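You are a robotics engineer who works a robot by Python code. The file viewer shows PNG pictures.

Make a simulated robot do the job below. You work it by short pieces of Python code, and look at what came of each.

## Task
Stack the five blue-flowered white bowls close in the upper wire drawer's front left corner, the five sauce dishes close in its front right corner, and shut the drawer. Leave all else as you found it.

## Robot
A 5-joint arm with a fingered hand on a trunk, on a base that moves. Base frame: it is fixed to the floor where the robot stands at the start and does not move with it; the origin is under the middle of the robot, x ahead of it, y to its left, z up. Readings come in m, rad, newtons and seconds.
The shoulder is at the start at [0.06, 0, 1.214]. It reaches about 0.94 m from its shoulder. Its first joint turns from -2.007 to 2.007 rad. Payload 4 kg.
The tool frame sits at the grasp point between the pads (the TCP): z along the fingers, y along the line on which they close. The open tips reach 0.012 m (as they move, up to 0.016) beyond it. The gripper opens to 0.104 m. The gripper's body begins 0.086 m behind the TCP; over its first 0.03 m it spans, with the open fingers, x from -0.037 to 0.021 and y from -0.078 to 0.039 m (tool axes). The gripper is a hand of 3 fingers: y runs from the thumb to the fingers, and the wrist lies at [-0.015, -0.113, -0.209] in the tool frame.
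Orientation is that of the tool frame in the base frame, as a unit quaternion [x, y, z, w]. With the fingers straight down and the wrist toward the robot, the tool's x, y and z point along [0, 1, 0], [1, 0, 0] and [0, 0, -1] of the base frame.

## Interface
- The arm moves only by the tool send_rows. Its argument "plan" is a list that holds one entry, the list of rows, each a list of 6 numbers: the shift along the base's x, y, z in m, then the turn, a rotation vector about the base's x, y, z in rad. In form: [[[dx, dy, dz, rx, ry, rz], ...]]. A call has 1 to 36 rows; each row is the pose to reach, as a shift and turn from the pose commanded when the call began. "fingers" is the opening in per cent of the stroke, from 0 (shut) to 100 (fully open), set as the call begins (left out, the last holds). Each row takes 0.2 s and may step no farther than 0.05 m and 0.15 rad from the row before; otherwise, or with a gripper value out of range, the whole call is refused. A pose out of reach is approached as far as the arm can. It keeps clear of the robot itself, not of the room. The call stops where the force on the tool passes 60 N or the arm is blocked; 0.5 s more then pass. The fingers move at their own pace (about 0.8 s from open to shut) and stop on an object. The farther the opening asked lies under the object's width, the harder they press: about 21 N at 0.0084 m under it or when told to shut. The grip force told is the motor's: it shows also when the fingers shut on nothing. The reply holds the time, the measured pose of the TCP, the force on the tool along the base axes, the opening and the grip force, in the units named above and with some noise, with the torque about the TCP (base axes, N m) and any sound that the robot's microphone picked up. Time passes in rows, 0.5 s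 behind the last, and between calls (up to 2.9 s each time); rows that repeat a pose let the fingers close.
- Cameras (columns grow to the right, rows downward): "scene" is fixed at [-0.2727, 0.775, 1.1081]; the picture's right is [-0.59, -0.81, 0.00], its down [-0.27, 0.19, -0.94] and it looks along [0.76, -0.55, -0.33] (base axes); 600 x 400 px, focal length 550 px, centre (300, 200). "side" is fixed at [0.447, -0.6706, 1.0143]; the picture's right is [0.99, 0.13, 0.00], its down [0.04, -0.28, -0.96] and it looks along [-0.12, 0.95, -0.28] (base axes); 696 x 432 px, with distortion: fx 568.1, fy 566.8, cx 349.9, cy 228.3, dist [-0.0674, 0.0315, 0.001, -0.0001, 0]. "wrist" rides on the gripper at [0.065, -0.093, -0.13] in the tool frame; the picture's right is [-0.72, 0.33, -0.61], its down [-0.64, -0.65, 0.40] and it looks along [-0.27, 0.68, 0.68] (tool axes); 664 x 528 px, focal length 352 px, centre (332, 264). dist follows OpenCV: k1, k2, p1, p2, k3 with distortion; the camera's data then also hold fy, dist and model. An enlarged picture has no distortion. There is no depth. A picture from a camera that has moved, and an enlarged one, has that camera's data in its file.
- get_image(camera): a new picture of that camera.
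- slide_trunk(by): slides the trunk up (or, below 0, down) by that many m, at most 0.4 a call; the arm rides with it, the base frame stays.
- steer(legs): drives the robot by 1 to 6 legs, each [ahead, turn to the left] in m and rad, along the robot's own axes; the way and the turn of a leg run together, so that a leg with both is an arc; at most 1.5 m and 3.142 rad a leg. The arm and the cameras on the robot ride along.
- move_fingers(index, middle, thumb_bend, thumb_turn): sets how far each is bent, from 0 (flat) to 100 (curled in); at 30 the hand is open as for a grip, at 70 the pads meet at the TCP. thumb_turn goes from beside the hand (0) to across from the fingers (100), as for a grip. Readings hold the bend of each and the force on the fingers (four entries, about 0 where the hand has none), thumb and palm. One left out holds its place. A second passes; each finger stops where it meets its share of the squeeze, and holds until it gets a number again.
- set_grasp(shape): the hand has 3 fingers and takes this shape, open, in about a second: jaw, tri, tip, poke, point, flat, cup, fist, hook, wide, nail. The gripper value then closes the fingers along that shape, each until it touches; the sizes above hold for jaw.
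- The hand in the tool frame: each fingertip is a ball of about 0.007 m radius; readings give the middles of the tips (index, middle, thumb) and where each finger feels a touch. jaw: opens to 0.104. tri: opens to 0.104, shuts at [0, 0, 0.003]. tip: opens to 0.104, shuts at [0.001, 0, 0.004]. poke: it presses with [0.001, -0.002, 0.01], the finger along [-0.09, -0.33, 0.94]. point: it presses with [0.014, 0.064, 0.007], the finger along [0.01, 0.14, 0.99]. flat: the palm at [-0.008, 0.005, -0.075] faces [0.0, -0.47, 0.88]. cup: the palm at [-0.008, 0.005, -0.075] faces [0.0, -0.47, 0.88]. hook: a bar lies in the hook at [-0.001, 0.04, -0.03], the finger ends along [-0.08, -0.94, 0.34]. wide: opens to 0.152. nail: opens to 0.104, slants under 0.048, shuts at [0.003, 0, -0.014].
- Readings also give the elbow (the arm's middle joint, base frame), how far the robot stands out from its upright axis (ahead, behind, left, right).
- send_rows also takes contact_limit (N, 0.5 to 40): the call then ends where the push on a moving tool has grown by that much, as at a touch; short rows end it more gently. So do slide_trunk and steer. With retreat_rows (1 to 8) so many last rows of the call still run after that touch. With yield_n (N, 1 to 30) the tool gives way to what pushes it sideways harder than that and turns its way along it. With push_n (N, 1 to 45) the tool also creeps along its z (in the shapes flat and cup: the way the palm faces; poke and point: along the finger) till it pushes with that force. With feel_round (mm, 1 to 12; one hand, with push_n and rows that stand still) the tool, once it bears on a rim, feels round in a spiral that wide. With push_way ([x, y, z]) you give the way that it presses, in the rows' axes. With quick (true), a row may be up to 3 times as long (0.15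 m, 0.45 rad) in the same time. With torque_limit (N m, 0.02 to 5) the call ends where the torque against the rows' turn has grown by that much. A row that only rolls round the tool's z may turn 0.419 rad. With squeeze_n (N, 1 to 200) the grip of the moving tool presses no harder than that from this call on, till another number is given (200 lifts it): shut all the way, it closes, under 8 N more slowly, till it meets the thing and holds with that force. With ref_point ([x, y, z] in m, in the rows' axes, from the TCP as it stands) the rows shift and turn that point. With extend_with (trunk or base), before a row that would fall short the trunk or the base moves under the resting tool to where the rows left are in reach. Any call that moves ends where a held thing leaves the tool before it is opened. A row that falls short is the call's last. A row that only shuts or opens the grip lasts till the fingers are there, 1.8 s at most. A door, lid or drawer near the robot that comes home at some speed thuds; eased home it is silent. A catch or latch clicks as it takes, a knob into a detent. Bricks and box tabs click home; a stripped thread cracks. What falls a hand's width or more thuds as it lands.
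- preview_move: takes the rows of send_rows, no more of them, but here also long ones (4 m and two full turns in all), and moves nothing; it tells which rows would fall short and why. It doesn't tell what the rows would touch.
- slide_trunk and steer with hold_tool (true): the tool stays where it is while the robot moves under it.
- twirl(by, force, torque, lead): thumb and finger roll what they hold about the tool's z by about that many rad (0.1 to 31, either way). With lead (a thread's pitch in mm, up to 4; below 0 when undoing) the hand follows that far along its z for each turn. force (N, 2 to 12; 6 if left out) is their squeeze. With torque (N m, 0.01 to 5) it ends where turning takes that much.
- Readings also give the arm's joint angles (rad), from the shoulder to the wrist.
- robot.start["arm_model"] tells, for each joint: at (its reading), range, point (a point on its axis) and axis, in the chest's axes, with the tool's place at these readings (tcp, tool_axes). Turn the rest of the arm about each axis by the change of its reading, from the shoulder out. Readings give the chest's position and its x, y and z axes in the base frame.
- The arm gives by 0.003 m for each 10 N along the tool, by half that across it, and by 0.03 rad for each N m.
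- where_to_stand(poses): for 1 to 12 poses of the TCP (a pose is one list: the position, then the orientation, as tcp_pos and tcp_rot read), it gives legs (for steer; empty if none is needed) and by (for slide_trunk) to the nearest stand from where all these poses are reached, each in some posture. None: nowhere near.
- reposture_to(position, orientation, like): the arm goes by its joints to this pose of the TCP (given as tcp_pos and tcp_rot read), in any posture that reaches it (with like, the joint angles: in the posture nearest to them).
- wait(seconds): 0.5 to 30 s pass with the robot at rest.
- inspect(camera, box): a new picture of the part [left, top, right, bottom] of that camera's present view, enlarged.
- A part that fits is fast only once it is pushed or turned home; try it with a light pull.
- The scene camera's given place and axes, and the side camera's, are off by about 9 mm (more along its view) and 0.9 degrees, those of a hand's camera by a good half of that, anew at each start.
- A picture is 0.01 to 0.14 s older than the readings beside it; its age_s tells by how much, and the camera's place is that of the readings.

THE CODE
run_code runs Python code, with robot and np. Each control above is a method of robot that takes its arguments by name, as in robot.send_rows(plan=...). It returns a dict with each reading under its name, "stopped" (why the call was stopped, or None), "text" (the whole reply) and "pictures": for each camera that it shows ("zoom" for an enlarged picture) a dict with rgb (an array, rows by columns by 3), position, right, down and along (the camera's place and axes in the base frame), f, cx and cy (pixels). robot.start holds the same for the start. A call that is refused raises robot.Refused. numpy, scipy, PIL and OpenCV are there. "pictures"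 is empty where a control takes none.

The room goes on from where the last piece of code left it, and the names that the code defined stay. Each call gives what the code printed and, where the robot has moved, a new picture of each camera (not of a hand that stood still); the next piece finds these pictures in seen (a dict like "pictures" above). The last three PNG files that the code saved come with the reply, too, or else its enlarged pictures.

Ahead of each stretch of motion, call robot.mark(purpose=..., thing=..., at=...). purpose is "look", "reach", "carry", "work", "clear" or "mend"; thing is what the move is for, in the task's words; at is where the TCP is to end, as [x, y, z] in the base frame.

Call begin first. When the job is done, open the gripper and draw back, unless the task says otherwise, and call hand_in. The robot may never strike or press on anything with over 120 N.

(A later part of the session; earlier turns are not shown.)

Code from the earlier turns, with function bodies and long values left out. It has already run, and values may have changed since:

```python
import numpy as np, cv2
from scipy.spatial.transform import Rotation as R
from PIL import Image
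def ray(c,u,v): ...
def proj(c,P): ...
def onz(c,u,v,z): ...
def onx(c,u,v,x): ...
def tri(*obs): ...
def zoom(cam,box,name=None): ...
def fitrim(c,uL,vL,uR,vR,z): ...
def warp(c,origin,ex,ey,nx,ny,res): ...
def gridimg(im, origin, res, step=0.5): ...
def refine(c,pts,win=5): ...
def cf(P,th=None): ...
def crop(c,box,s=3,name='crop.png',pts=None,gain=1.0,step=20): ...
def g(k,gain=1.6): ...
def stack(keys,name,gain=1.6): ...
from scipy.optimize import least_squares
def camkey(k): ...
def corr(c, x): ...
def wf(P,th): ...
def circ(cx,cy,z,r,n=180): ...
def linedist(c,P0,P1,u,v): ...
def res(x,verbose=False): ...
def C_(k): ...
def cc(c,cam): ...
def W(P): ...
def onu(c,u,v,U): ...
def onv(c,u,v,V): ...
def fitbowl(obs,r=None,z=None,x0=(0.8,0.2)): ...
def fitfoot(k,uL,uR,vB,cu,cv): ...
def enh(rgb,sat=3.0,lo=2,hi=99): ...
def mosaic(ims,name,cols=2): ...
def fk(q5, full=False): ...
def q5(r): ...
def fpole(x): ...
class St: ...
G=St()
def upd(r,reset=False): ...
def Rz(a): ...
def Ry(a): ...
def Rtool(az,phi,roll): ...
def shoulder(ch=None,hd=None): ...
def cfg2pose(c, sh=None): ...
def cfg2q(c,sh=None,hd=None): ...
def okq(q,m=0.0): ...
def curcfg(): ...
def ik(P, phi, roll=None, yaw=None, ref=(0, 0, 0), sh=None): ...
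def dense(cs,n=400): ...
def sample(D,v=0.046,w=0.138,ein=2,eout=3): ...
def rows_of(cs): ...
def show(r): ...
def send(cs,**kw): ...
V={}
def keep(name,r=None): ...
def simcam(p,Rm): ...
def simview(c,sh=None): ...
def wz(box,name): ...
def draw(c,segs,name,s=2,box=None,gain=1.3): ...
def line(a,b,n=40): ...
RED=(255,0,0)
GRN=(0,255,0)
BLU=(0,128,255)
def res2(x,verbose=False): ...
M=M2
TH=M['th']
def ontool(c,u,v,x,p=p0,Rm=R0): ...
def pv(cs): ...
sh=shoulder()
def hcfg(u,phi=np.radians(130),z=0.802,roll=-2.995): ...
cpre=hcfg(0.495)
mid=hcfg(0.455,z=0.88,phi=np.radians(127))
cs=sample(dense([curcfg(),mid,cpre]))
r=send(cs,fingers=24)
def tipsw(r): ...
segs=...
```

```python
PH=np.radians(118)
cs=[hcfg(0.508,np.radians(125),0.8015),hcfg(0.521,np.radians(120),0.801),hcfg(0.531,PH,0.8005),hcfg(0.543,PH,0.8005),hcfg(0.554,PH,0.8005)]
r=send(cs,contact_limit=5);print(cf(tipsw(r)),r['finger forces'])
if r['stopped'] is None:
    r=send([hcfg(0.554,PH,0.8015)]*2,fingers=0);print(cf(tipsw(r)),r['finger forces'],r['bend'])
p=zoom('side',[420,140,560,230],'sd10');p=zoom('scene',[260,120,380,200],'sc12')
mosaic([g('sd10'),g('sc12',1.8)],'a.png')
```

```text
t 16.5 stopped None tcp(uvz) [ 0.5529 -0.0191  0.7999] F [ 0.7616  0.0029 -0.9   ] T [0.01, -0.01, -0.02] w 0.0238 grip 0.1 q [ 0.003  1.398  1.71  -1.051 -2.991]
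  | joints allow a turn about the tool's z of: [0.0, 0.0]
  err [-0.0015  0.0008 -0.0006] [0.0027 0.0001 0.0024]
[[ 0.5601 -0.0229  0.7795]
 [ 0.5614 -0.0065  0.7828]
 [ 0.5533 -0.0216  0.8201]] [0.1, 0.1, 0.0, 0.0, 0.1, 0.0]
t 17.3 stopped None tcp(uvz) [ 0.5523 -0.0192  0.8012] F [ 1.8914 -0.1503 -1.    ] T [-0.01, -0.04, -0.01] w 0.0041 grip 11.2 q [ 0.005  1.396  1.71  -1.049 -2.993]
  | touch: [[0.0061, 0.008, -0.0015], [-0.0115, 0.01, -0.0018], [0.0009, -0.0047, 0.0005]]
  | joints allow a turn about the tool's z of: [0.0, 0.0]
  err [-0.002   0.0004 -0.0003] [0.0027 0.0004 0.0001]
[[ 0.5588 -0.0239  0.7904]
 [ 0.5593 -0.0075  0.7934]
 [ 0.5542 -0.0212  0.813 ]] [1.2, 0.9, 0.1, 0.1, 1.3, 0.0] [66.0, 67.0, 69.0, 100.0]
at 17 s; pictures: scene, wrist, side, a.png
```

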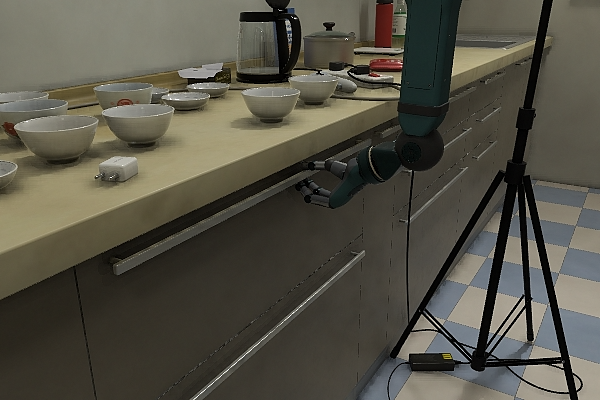

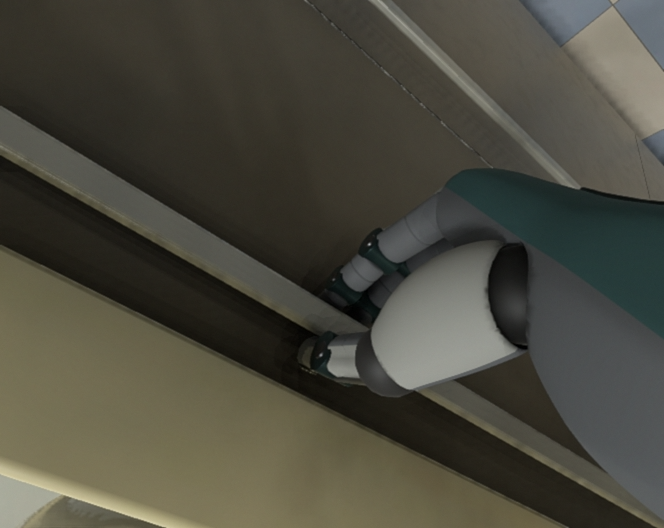

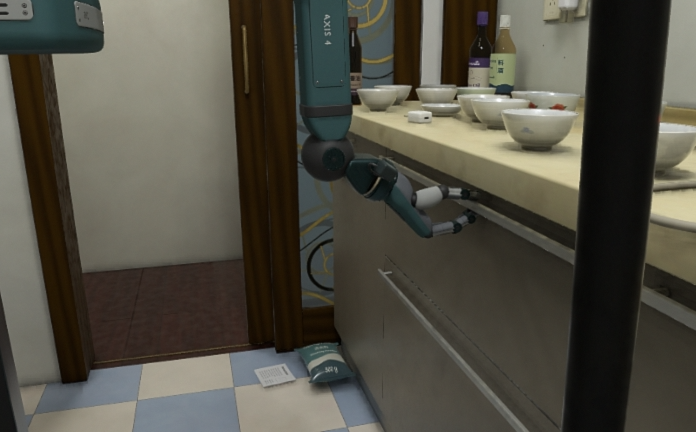

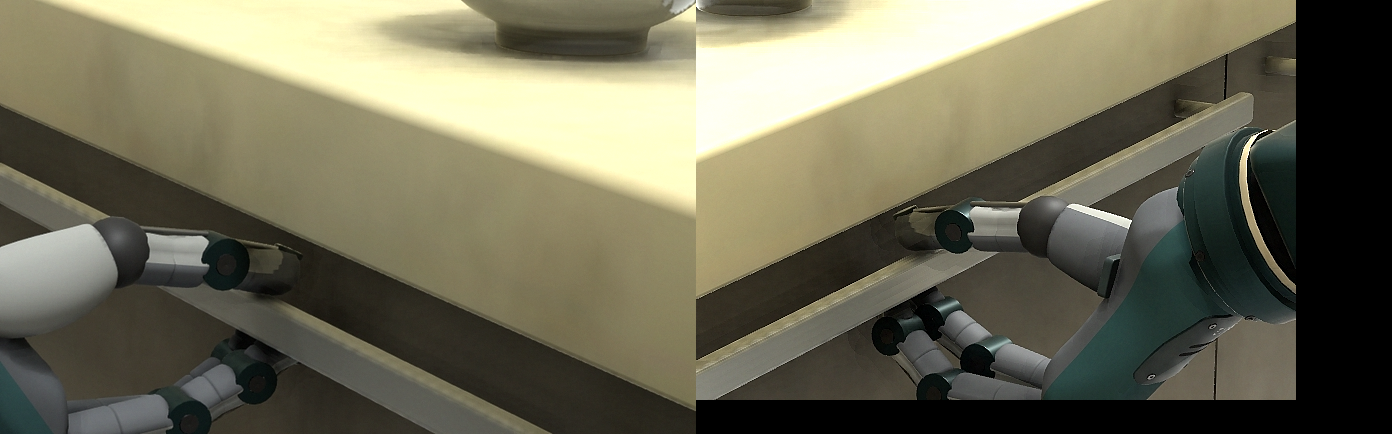

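```python
robot.mark(purpose='work',thing='upper wire drawer: pull it open',at=[float(x) for x in W([0.263,-0.02,0.8015])])
steps=np.array([0.5,2,5,9,14,19,23,26,26,26,26,26,24,21,17,13,9,4.5])*1e-3;steps*=0.291/steps.sum()
cs=[hcfg(0.554-s,PH,0.8015) for s in np.cumsum(steps)]
r=send(cs);print(cf(tipsw(r)),r['finger forces'],r['bend'])
p=zoom('side',[150,110,580,380],'sd10');p=zoom('scene',[60,120,480,400],'sc12')
mosaic([g('sd10'),g('sc12',1.8)],'a.png')
```

```text
t 21.3 stopped None tcp(uvz) [ 0.2642 -0.0188  0.8043] F [3.1296 2.2573 9.    ] T [0.01, 0.06, -0.02] w 0.0026 grip 21.3 q [ 0.002  1.635  2.327 -1.904 -2.991]
  | touch: [[0.0064, 0.0052, -0.005], -, [0.0011, -0.0028, -0.0057]]
  | joints allow a turn about the tool's z of: [0.0, 0.0]
  err [0.0005 0.0019 0.0028] [ 0.0049 -0.0013  0.0001]
[[ 0.2664 -0.0254  0.7993]
 [ 0.2668 -0.0086  0.804 ]
 [ 0.2642 -0.02    0.8088]] [10.5, 0.0, 0.0, 0.0, 19.6, 0.1] [71.0, 72.0, 70.0, 100.0]
at 21 s; pictures: scene, wrist, side, a.png
```

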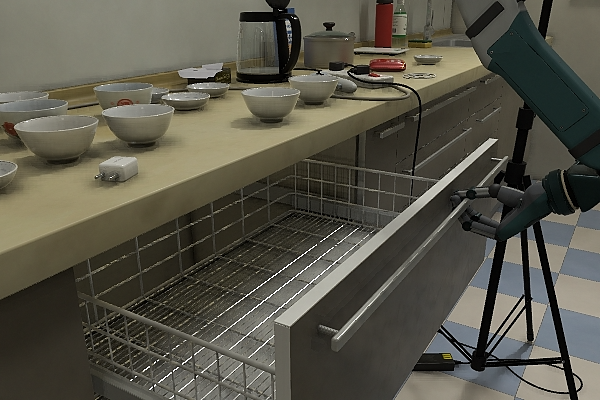

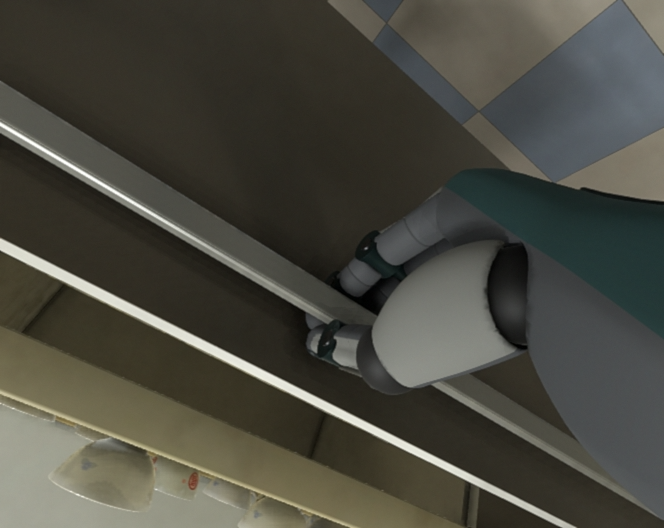

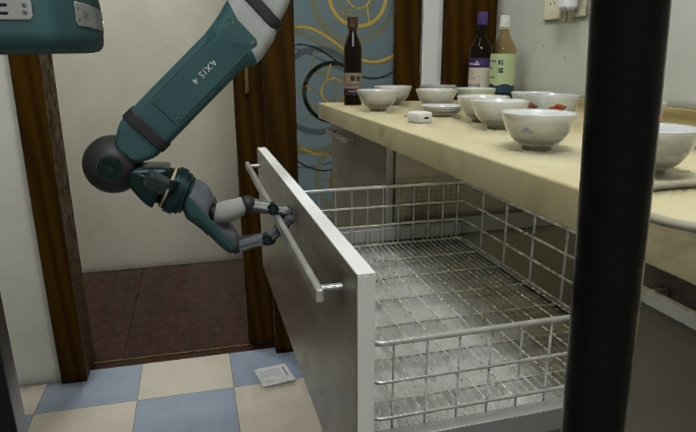

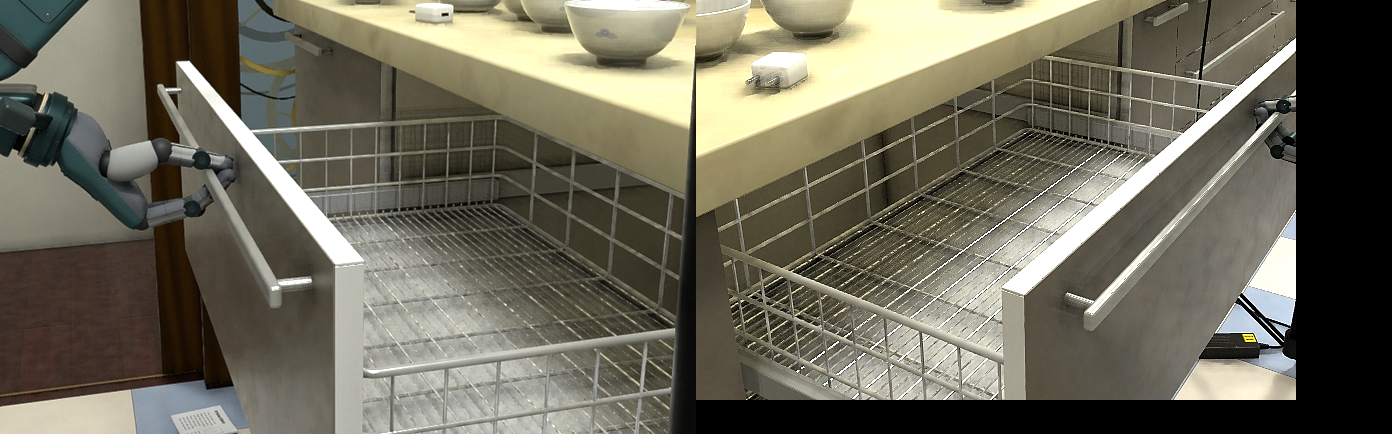

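```python
keep('v4',r)
p=zoom('side',[330,250,580,432],'sdA');p=zoom('side',[240,135,490,290],'sdB')
p=zoom('scene',[60,260,300,400],'scA');p=zoom('scene',[270,130,510,290],'scB')
def big(k,s=2,gain=1.5): return cv2.resize(g(k,gain),None,fx=s,fy=s,interpolation=cv2.INTER_CUBIC)
Image.fromarray(big('sdA')).save('a.png');Image.fromarray(big('sdB')).save('b.png');mosaic([big('scA',2,1.8),big('scB',2,1.8)],'c.png',1)
```

```text
at 21 s; pictures: a.png, b.png, c.png
```

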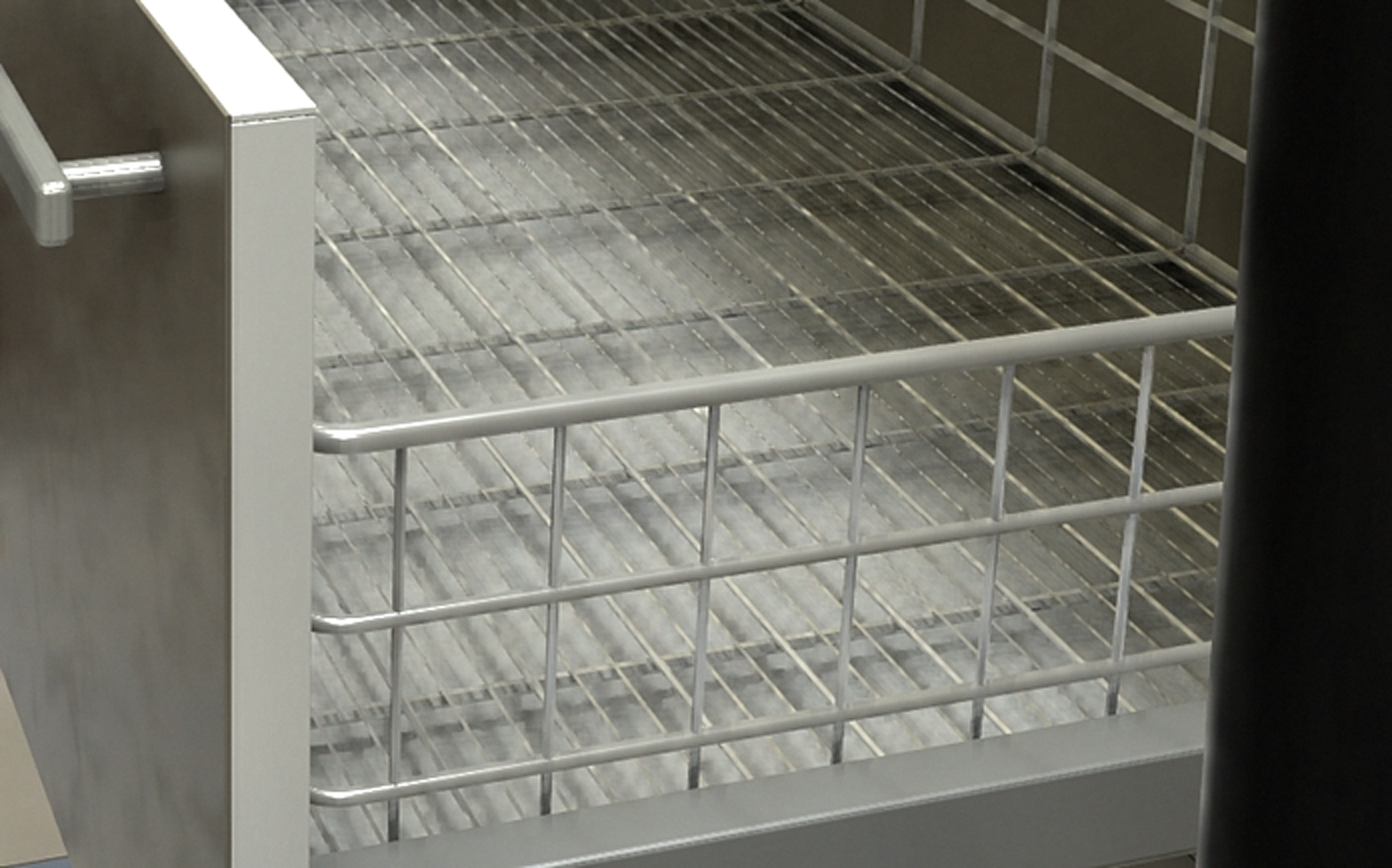

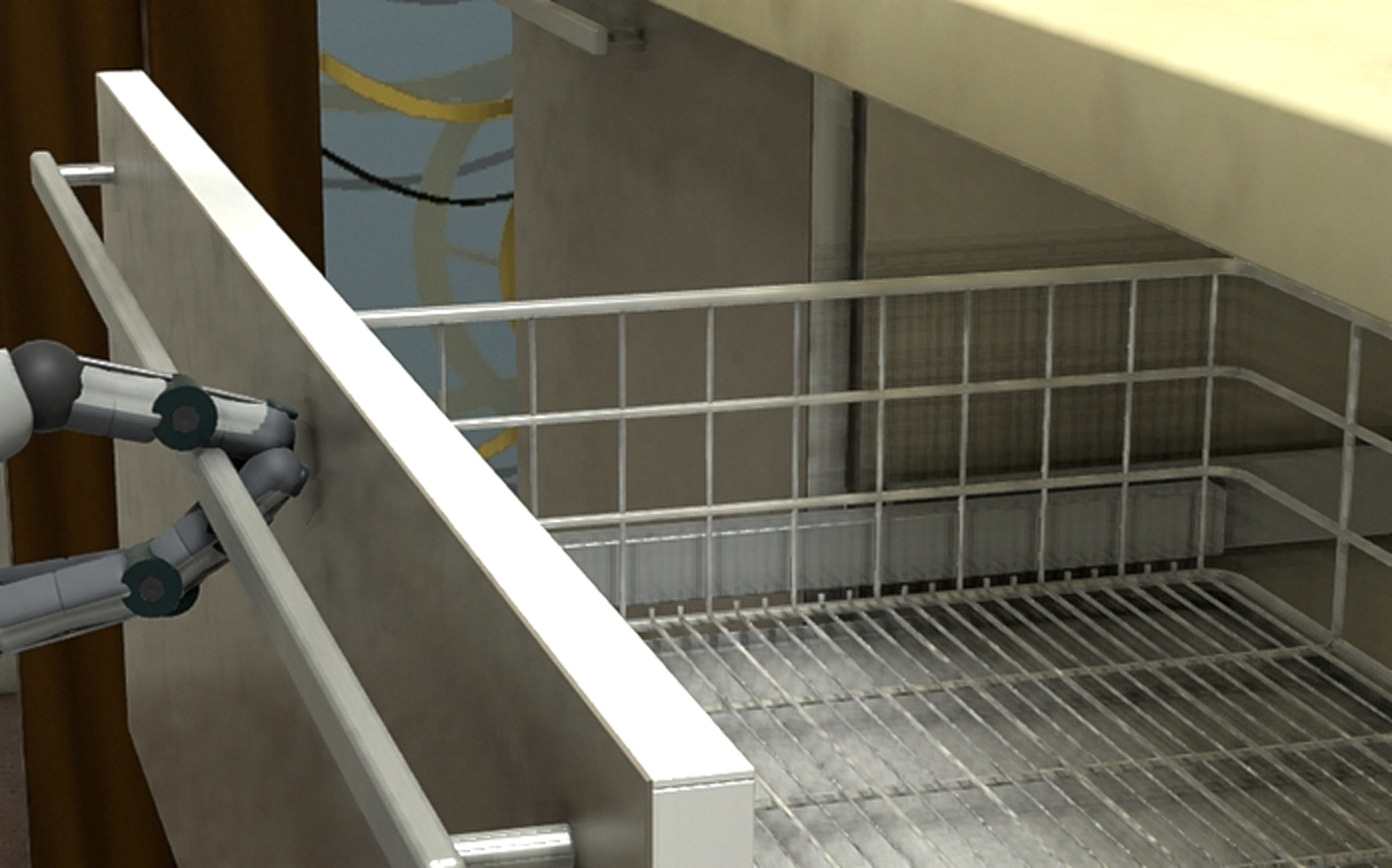

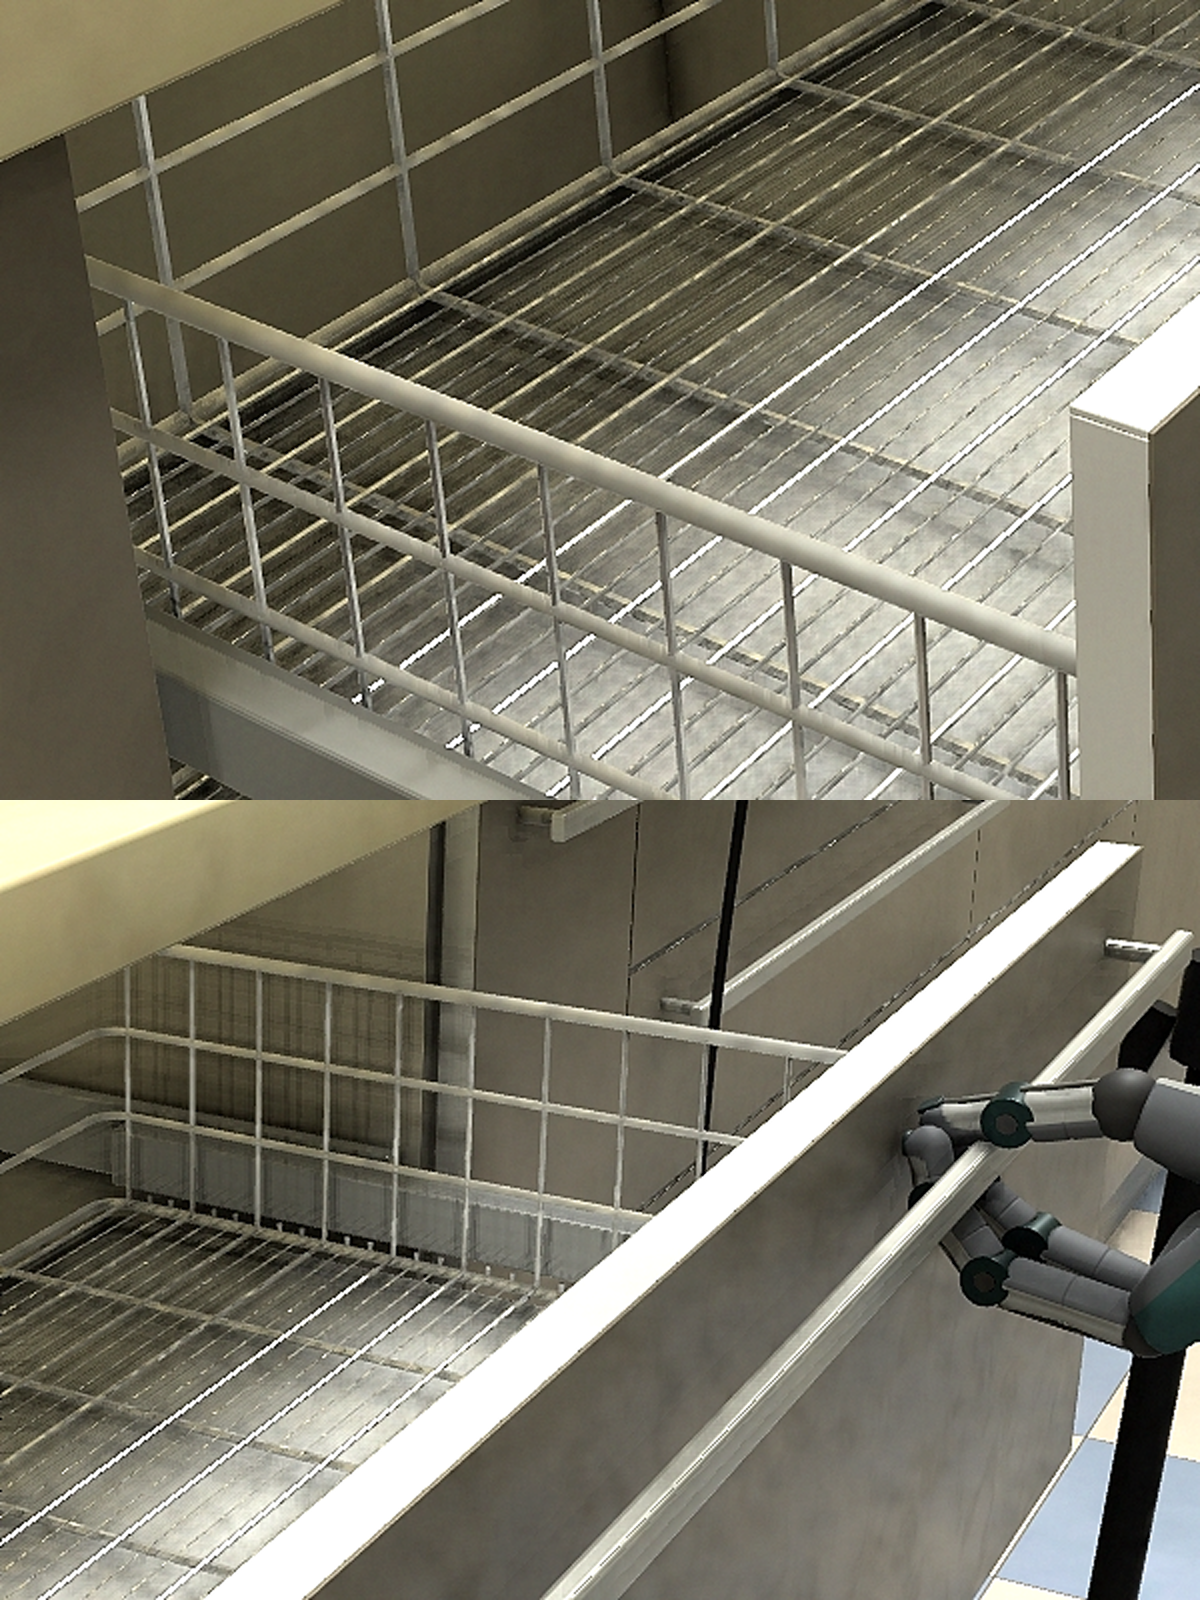

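```python
def T_(k1,a,k2,b,n=''):
    p,e=tri((C_(k1),a[0]/2,a[1]/2),(C_(k2),b[0]/2,b[1]/2));print(n,cf(p),e);return cf(p)
T_('sdA',(232,118),'scB',(1141,46),'panel R front');T_('sdA',(315,112),'scB',(1098,42),'panel R back')
T_('sdB',(97,73),'scA',(1150,432),'panel L front');T_('sdB',(141,70),'scA',(1071,406),'panel L back')
print('right wall top rail');
for a in [(559,416),(712,392),(862,370)]: T_('sdA',a,'scB',(788,246))
for a in [(862,370),(1008,350),(1148,332)]: T_('sdA',a,'scB',(625,224))
print('left wall top rail')
for b in [(1063,651),(921,598),(787,546)]: T_('sdB',(442,314),'scA',b)
for b in [(543,452),(432,407),(325,365)]: T_('sdB',(798,293),'scA',b)
print('floor at back wall')
T_('sdA',(1186,247),'scB',(0,470));T_('sdB',(1334,645),'scA',(190,420));T_('sdA',(1186,247),'scA',(935,0));T_('sdA',(905,72),'scA',(610,172));T_('sdA',(905,72),'scA',(775,75));T_('sdA',(1038,152),'scA',(775,75));T_('sdA',(1038,152),'scA',(935,0))
```

```text
panel R front [ 0.2767 -0.3361  0.8317] [0.0003, 0.0003]
panel R back [ 0.2935 -0.3355  0.8312] [0.0001, 0.0001]
panel L front [0.2758 0.4642 0.8322] [0.0001, 0.0001]
panel L back [0.2929 0.4644 0.8324] [0.0004, 0.0004]
right wall top rail
 [ 0.3855 -0.271   0.7339] [0.0154, 0.0154]
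 [ 0.403  -0.2909  0.7364] [0.001, 0.001]
 [ 0.4189 -0.3115  0.739 ] [0.0123, 0.0123]
 [ 0.4613 -0.2686  0.7332] [0.0128, 0.0128]
 [ 0.4782 -0.2896  0.7355] [0.0001, 0.0001]
 [ 0.4932 -0.3099  0.7378] [0.0114, 0.0114]
left wall top rail
 [0.3729 0.3879 0.7256] [0.03, 0.03]
 [0.3887 0.404  0.7306] [0.0149, 0.0149]
 [0.4028 0.4202 0.7361] [0.0008, 0.0008]
 [0.5264 0.388  0.7247] [0.0246, 0.0246]
 [0.5401 0.404  0.7302] [0.0122, 0.0122]
 [0.5525 0.4198 0.7356] [0.0007, 0.0007]
floor at back wall
 [ 0.678  -0.0842  0.6492] [0.0005, 0.0005]
 [0.7524 0.3192 0.5973] [0.0004, 0.0004]
 [ 0.7098 -0.0399  0.6239] [0.0033, 0.0033]
 [0.7123 0.1549 0.6246] [0.0015, 0.0015]
 [0.6785 0.0979 0.6486] [0.0019, 0.0019]
 [0.7144 0.0581 0.6247] [0.0003, 0.0003]
 [0.676  0.0033 0.6477] [0.0025, 0.0025]
at 21 s; pictures: none, as the robot has not moved
```

```python
robot.mark(purpose='clear',thing='handle of the upper wire drawer',at=[float(x) for x in W([0.218,-0.02,0.803])])
cs=[hcfg(0.263,PH,0.8025),hcfg(0.263,PH,0.8025),hcfg(0.258,np.radians(120),0.803),hcfg(0.246,np.radians(124),0.803),hcfg(0.231,np.radians(129),0.803),hcfg(0.221,np.radians(133),0.803),hcfg(0.218,np.radians(134),0.803)]
print([cfg2q(c) for c in cs[-2:]])
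r=send(cs,fingers=28);print(cf(tipsw(r)),r['finger forces'])
p=zoom('side',[240,135,490,290],'sdB2');p=zoom('side',[330,250,580,432],'sdA2')
mosaic([g('sdB2'),g('sdA2')],'a.png')
```

```text
[array([ 0.0065,  1.5323,  2.5043, -1.7153, -2.995 ]), array([ 0.0065,  1.5246,  2.515 , -1.7009, -2.995 ])]
t 23.0 stopped None tcp(uvz) [ 0.2187 -0.0202  0.8029] F [ 0.6194 -0.5885  0.    ] T [0.01, 0.04, -0.01] w 0.0295 grip 0.1 q [ 0.005  1.518  2.519 -1.7   -2.998]
  | joints allow a turn about the tool's z of: [0.0, 0.0]
  err [ 0.0007  0.     -0.0001] [-0.0026 -0.0018  0.0008]
[[ 0.2194 -0.024   0.7812]
 [ 0.2215 -0.0071  0.7821]
 [ 0.2248 -0.0233  0.8251]] [0.0, 0.0, 0.1, 0.0, 0.0, 0.0]
at 23 s; pictures: scene, wrist, side, a.png
```

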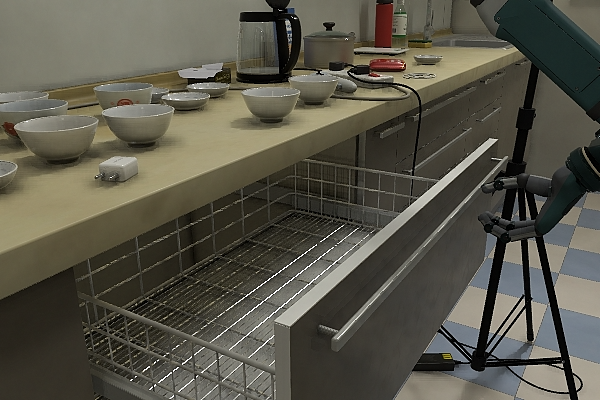

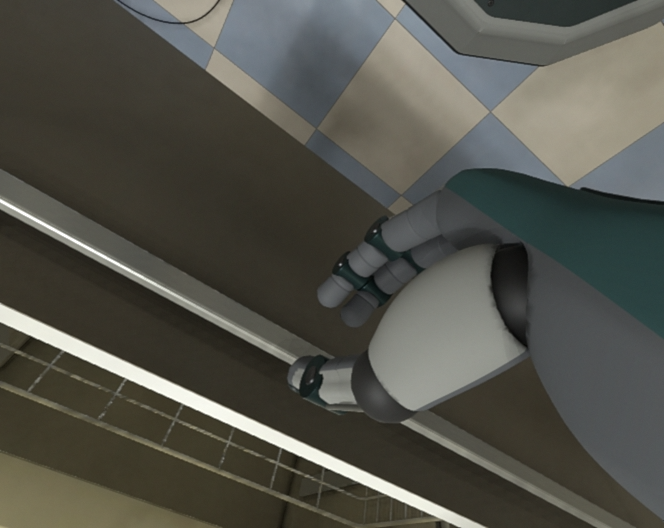

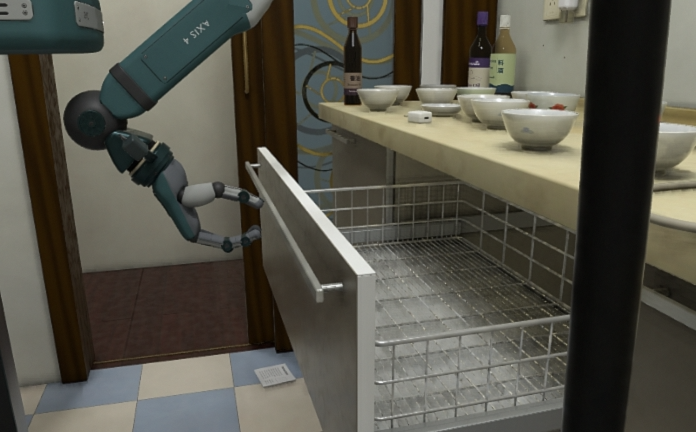

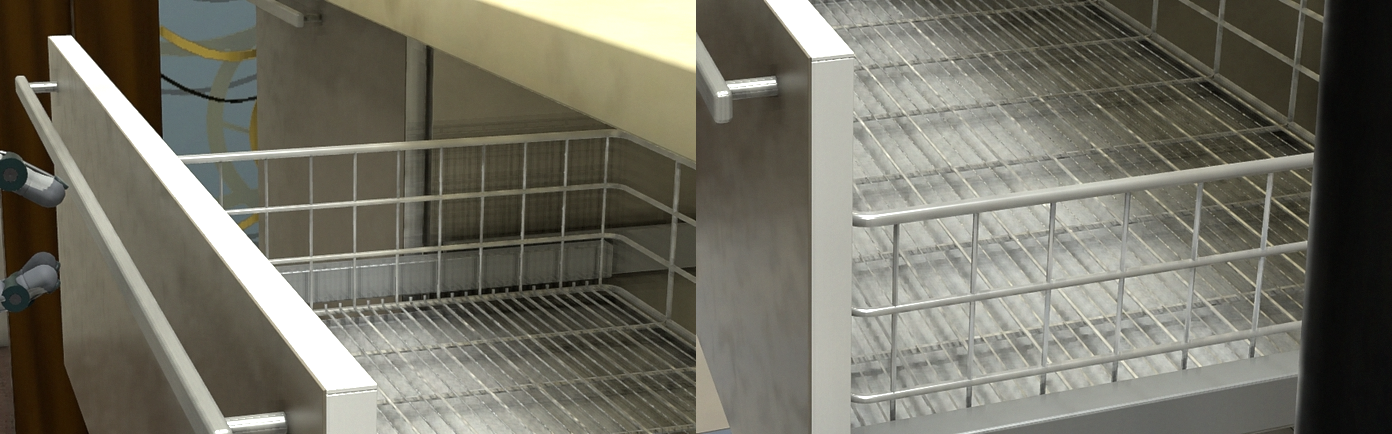

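```python
a=zoom('scene',[402,42,456,78],'scd5');b=zoom('scene',[150,72,240,122],'scd23');c_=zoom('wrist',[0,0,200,120],'wtmp')
mosaic([enh(a['rgb'],2),enh(b['rgb'],2)],'a.png')
```

```text
at 23 s; pictures: a.png
```

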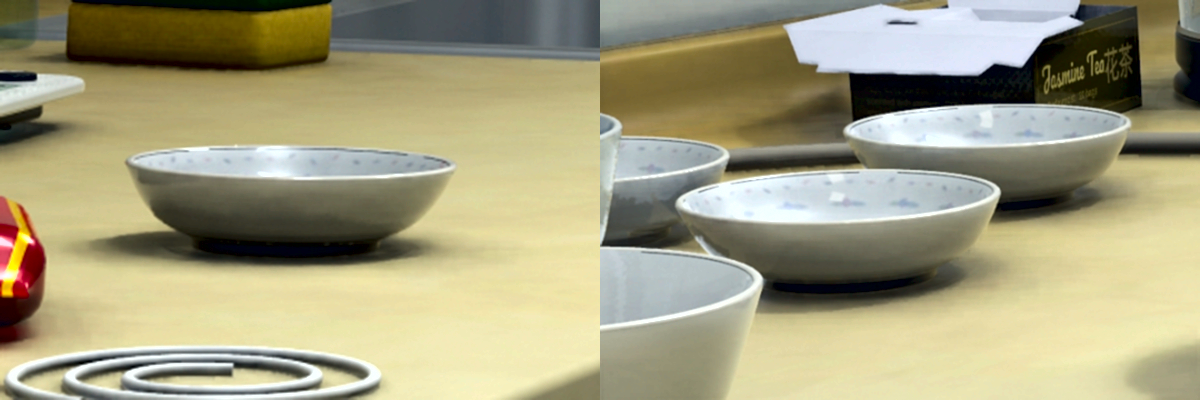

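```python
print(fitbowl([('scd5',125,456,145)],z=0.913,x0=(0.7,-1.1)))
robot.mark(purpose='reach',thing='far sauce dish',at=[float(x) for x in W([0.655,-1.11,0.906])])
def drive(legs,**kw):
    r=robot.steer(legs=[[float(a),float(b)] for a,b in legs],**kw);upd(r,True);show(r);print('base',cf(G.ch),'hd',np.degrees(G.hd-TH),r['stands out']);return r
r=drive([[0,np.radians(-120)-(G.hd-TH)]]);keep('n1',r)
def floormap(c,o=(1.0,1.0),n=(800,700),res=0.004,z=0):
    im=warp(c,W([o[0],o[1],z]),W([0,-1,0]),W([-1,0,0]),n[0],n[1],res);return gridimg(im,o,res,0.5)
Image.fromarray(floormap(cc(V['n1'],'wrist'))).save('a.png')
```

```text
(array([ 0.695 , -1.0985,  0.0507,  0.913 ]), array([-0.,  0., -0.]))
t 28.1 stopped None tcp(uvz) [-0.2893 -0.2956  0.8034] F [-0.2482 -0.3292  0.3   ] T [-0.04, -0.04, 0.0] w 0.0295 grip 0.0 q [ 0.003  1.52   2.519 -1.7   -2.998]
base [-0.1207 -0.0006  1.2148] hd -116.14923205710184 [0.471, 0.286, 0.326, 0.326]
at 28 s; pictures: scene, wrist, side, a.png
```

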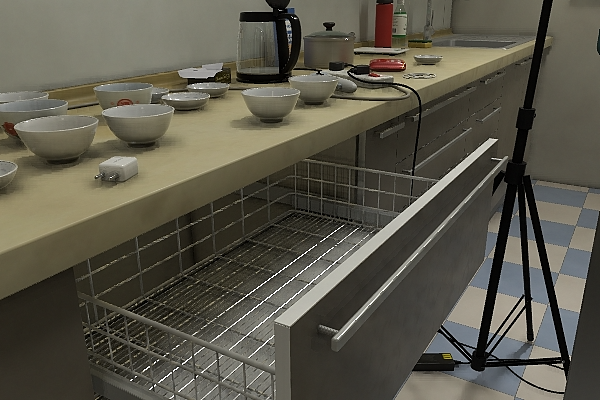

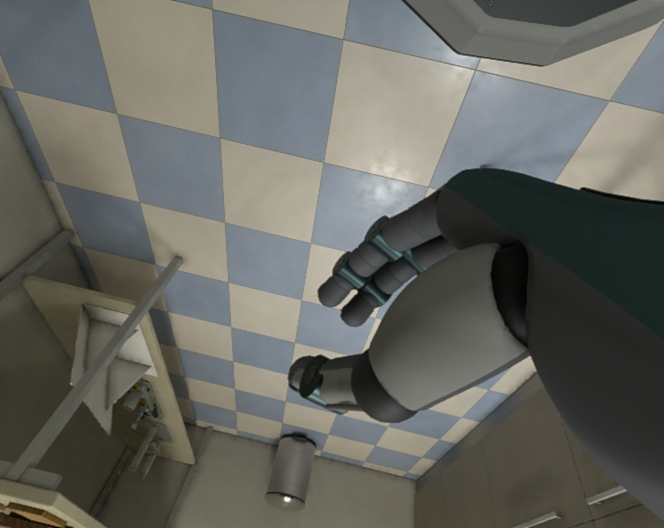

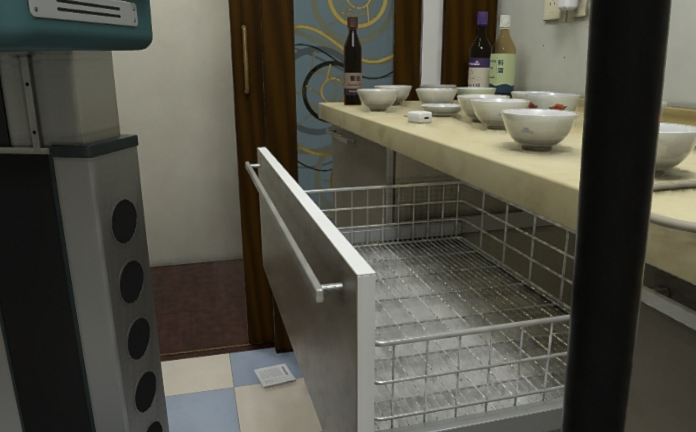

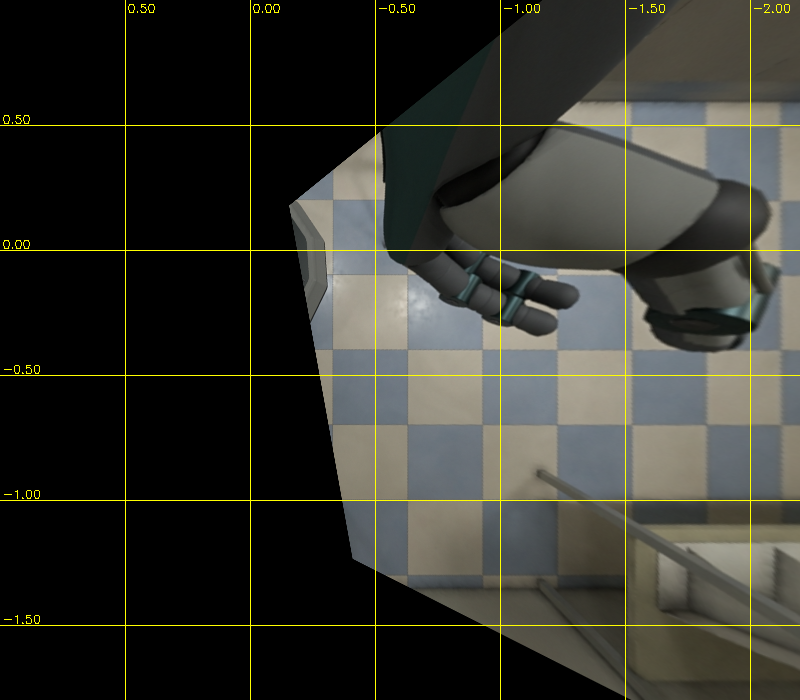

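```python
def simlegs(legs,start=None):
    x,y,h=start if start is not None else (*cf(G.ch)[:2],G.hd-TH);out=[(x,y,h)]
    for a,t in legs:
        for i in range(40):
            h+=t/80;x+=a/40*np.cos(h);y+=a/40*np.sin(h);h+=t/80;out.append((x,y,h))
    return np.array(out)
OBS=dict(f3=(0.012,-0.54),f2=(0.21,-0.96),cable=(0.035,-0.80),pole=(0.27,-0.63),rack=(-0.88,-1.15))
def clear(P): return {k:round(float(np.hypot(P[:,0]-o[0],P[:,1]-o[1]).min()),3) for k,o in OBS.items()}
def planlegs(goal,x0):
    def f(x):
        P=simlegs(x.reshape(-1,2));e=P[-1]-goal;out=[e[0]*100,e[1]*100,e[2]*30]
        for k,o in OBS.items():
            out.append(100*max(0,(0.40 if k!='pole' else 0.6)-np.hypot(P[:,0]-o[0],P[:,1]-o[1]).min()))
        return np.concatenate([out,0.5*(x-np.ravel(x0))])
    s=least_squares(f,np.ravel(x0));L=s.x.reshape(-1,2);P=simlegs(L);print(L,P[-1][:2],np.degrees(P[-1][2]),clear(P));return L
GOAL5=np.array([-0.055,-1.25,np.radians(-40)])
L=planlegs(GOAL5,[[0.3,-0.1],[0.5,0.6],[0.6,0.8]]);P=simlegs(L);print(P[::20])
```

```text
[[ 0.5404 -0.3126]
 [ 0.4804  1.488 ]
 [ 0.5367  0.1556]] [-0.0577 -1.2529] -39.88737286978275 {'f3': 0.4, 'f2': 0.397, 'cable': 0.399, 'pole': 0.661, 'rack': 0.514}
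[[-0.1207 -0.0006 -2.0272]
 [-0.2582 -0.2329 -2.1835]
 [-0.4302 -0.441  -2.3398]
 [-0.521  -0.6574 -1.5958]
 [-0.4412 -0.8782 -0.8517]
 [-0.2567 -1.073  -0.774 ]
 [-0.0577 -1.2529 -0.6962]]
at 28 s; pictures: none, as the robot has not moved
```

```python
L=np.array([[0.08,-0.13],[0.30,0.0],[1.06,1.46]]);P=simlegs(L);print(P[::20],clear(P))
r=drive([L[0],L[1],L[2]*0.4]);keep('n2',r)
Image.fromarray(floormap(cc(V['n2'],'wrist'))).save('a.png')
```

```text
[[-0.1207 -0.0006 -2.0272]
 [-0.1395 -0.0359 -2.0922]
 [-0.1605 -0.0699 -2.1572]
 [-0.2435 -0.1949 -2.1572]
 [-0.3265 -0.3198 -2.1572]
 [-0.4404 -0.8255 -1.4272]
 [-0.188  -1.2782 -0.6972]] {'f3': 0.404, 'f2': 0.51, 'cable': 0.471, 'pole': 0.669, 'rack': 0.509}
t 33.1 stopped None tcp(uvz) [-0.4928 -1.0523  0.8037] F [0.  0.  0.1] T [0.0, 0.0, 0.0] w 0.0295 grip 0.0 q [ 0.002  1.522  2.517 -1.702 -2.997]
base [-0.4603 -0.7133  1.2136] hd -91.9215859856585 [0.471, 0.286, 0.326, 0.326]
at 33 s; pictures: scene, wrist, side, a.png
```

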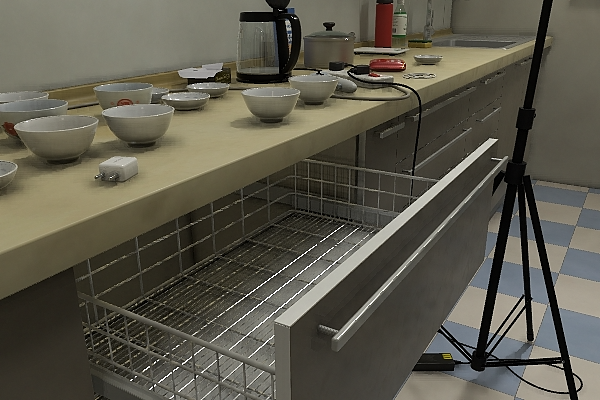

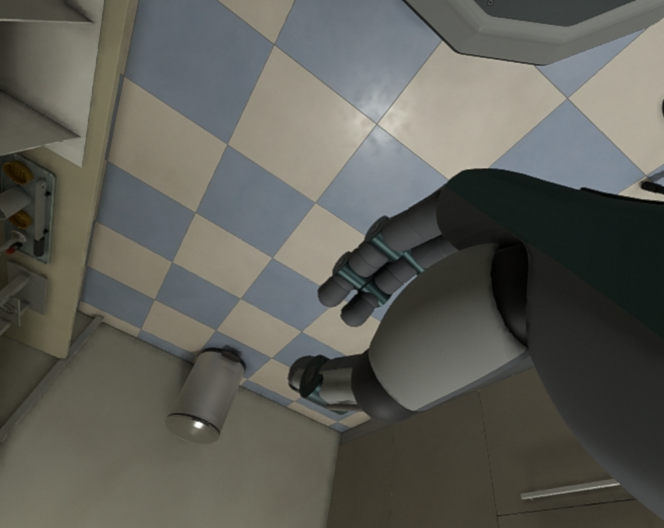

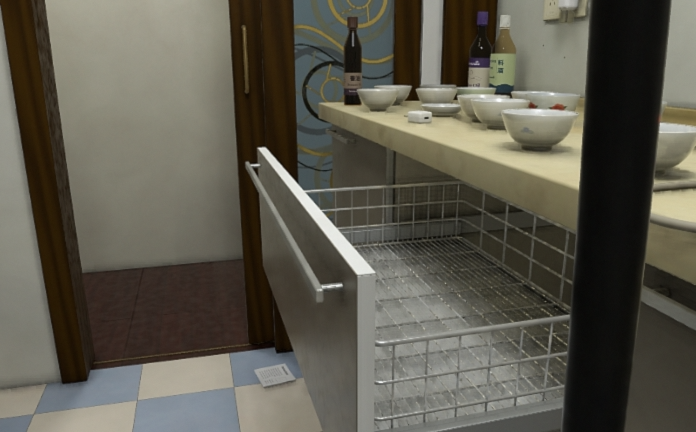

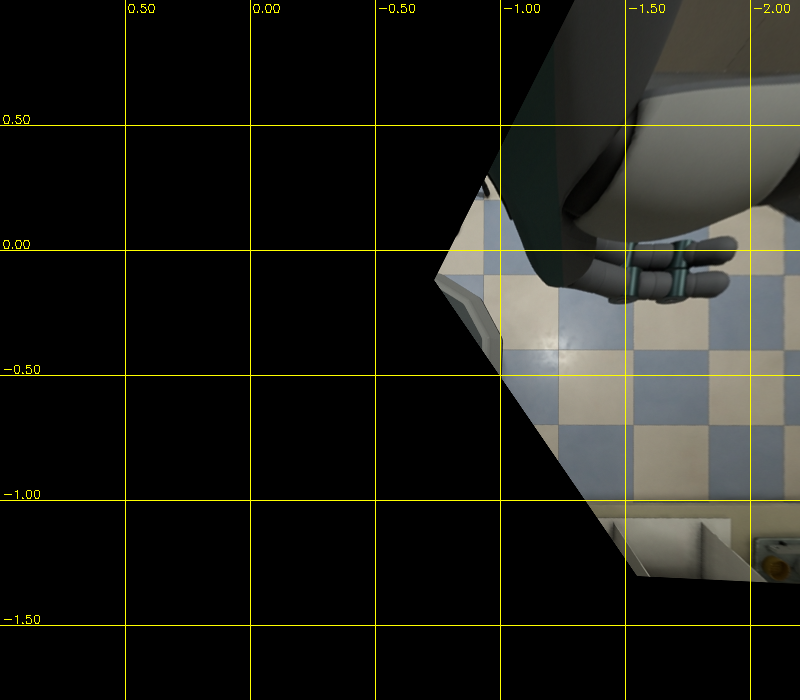

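```python
def arc_to(u,v,back=False):
    b=cf(G.ch);h=G.hd-TH+(np.pi if back else 0);d=np.array([u,v])-b[:2];a=(np.arctan2(d[1],d[0])-h+np.pi)%(2*np.pi)-np.pi
    Ln=np.linalg.norm(d)*(a/np.sin(a) if abs(a)>1e-6 else 1)
    return [(-Ln if back else Ln),2*a]
L=[arc_to(-0.065,-1.26)];P=simlegs(L);print(L,P[-1],clear(P))
r=drive(L);keep('n3',r)
```

```text
[[np.float64(0.7261572553645298), np.float64(1.3191574594203272)]] [-0.065  -1.26   -0.2852] {'f3': 0.503, 'f2': 0.407, 'cable': 0.463, 'pole': 0.714, 'rack': 0.506}
t 37.5 stopped None tcp(uvz) [ 0.2399 -1.396   0.8035] F [0.6946 0.3572 0.6   ] T [-0.03, 0.0, 0.05] w 0.0295 grip 0.0 q [ 0.002  1.522  2.517 -1.702 -2.997]
  | cut short: leg 1
base [-0.0739 -1.2686  1.2141] hd -18.5058475945341 [0.471, 0.286, 0.326, 0.326]
at 37 s; pictures: scene, wrist, side
```

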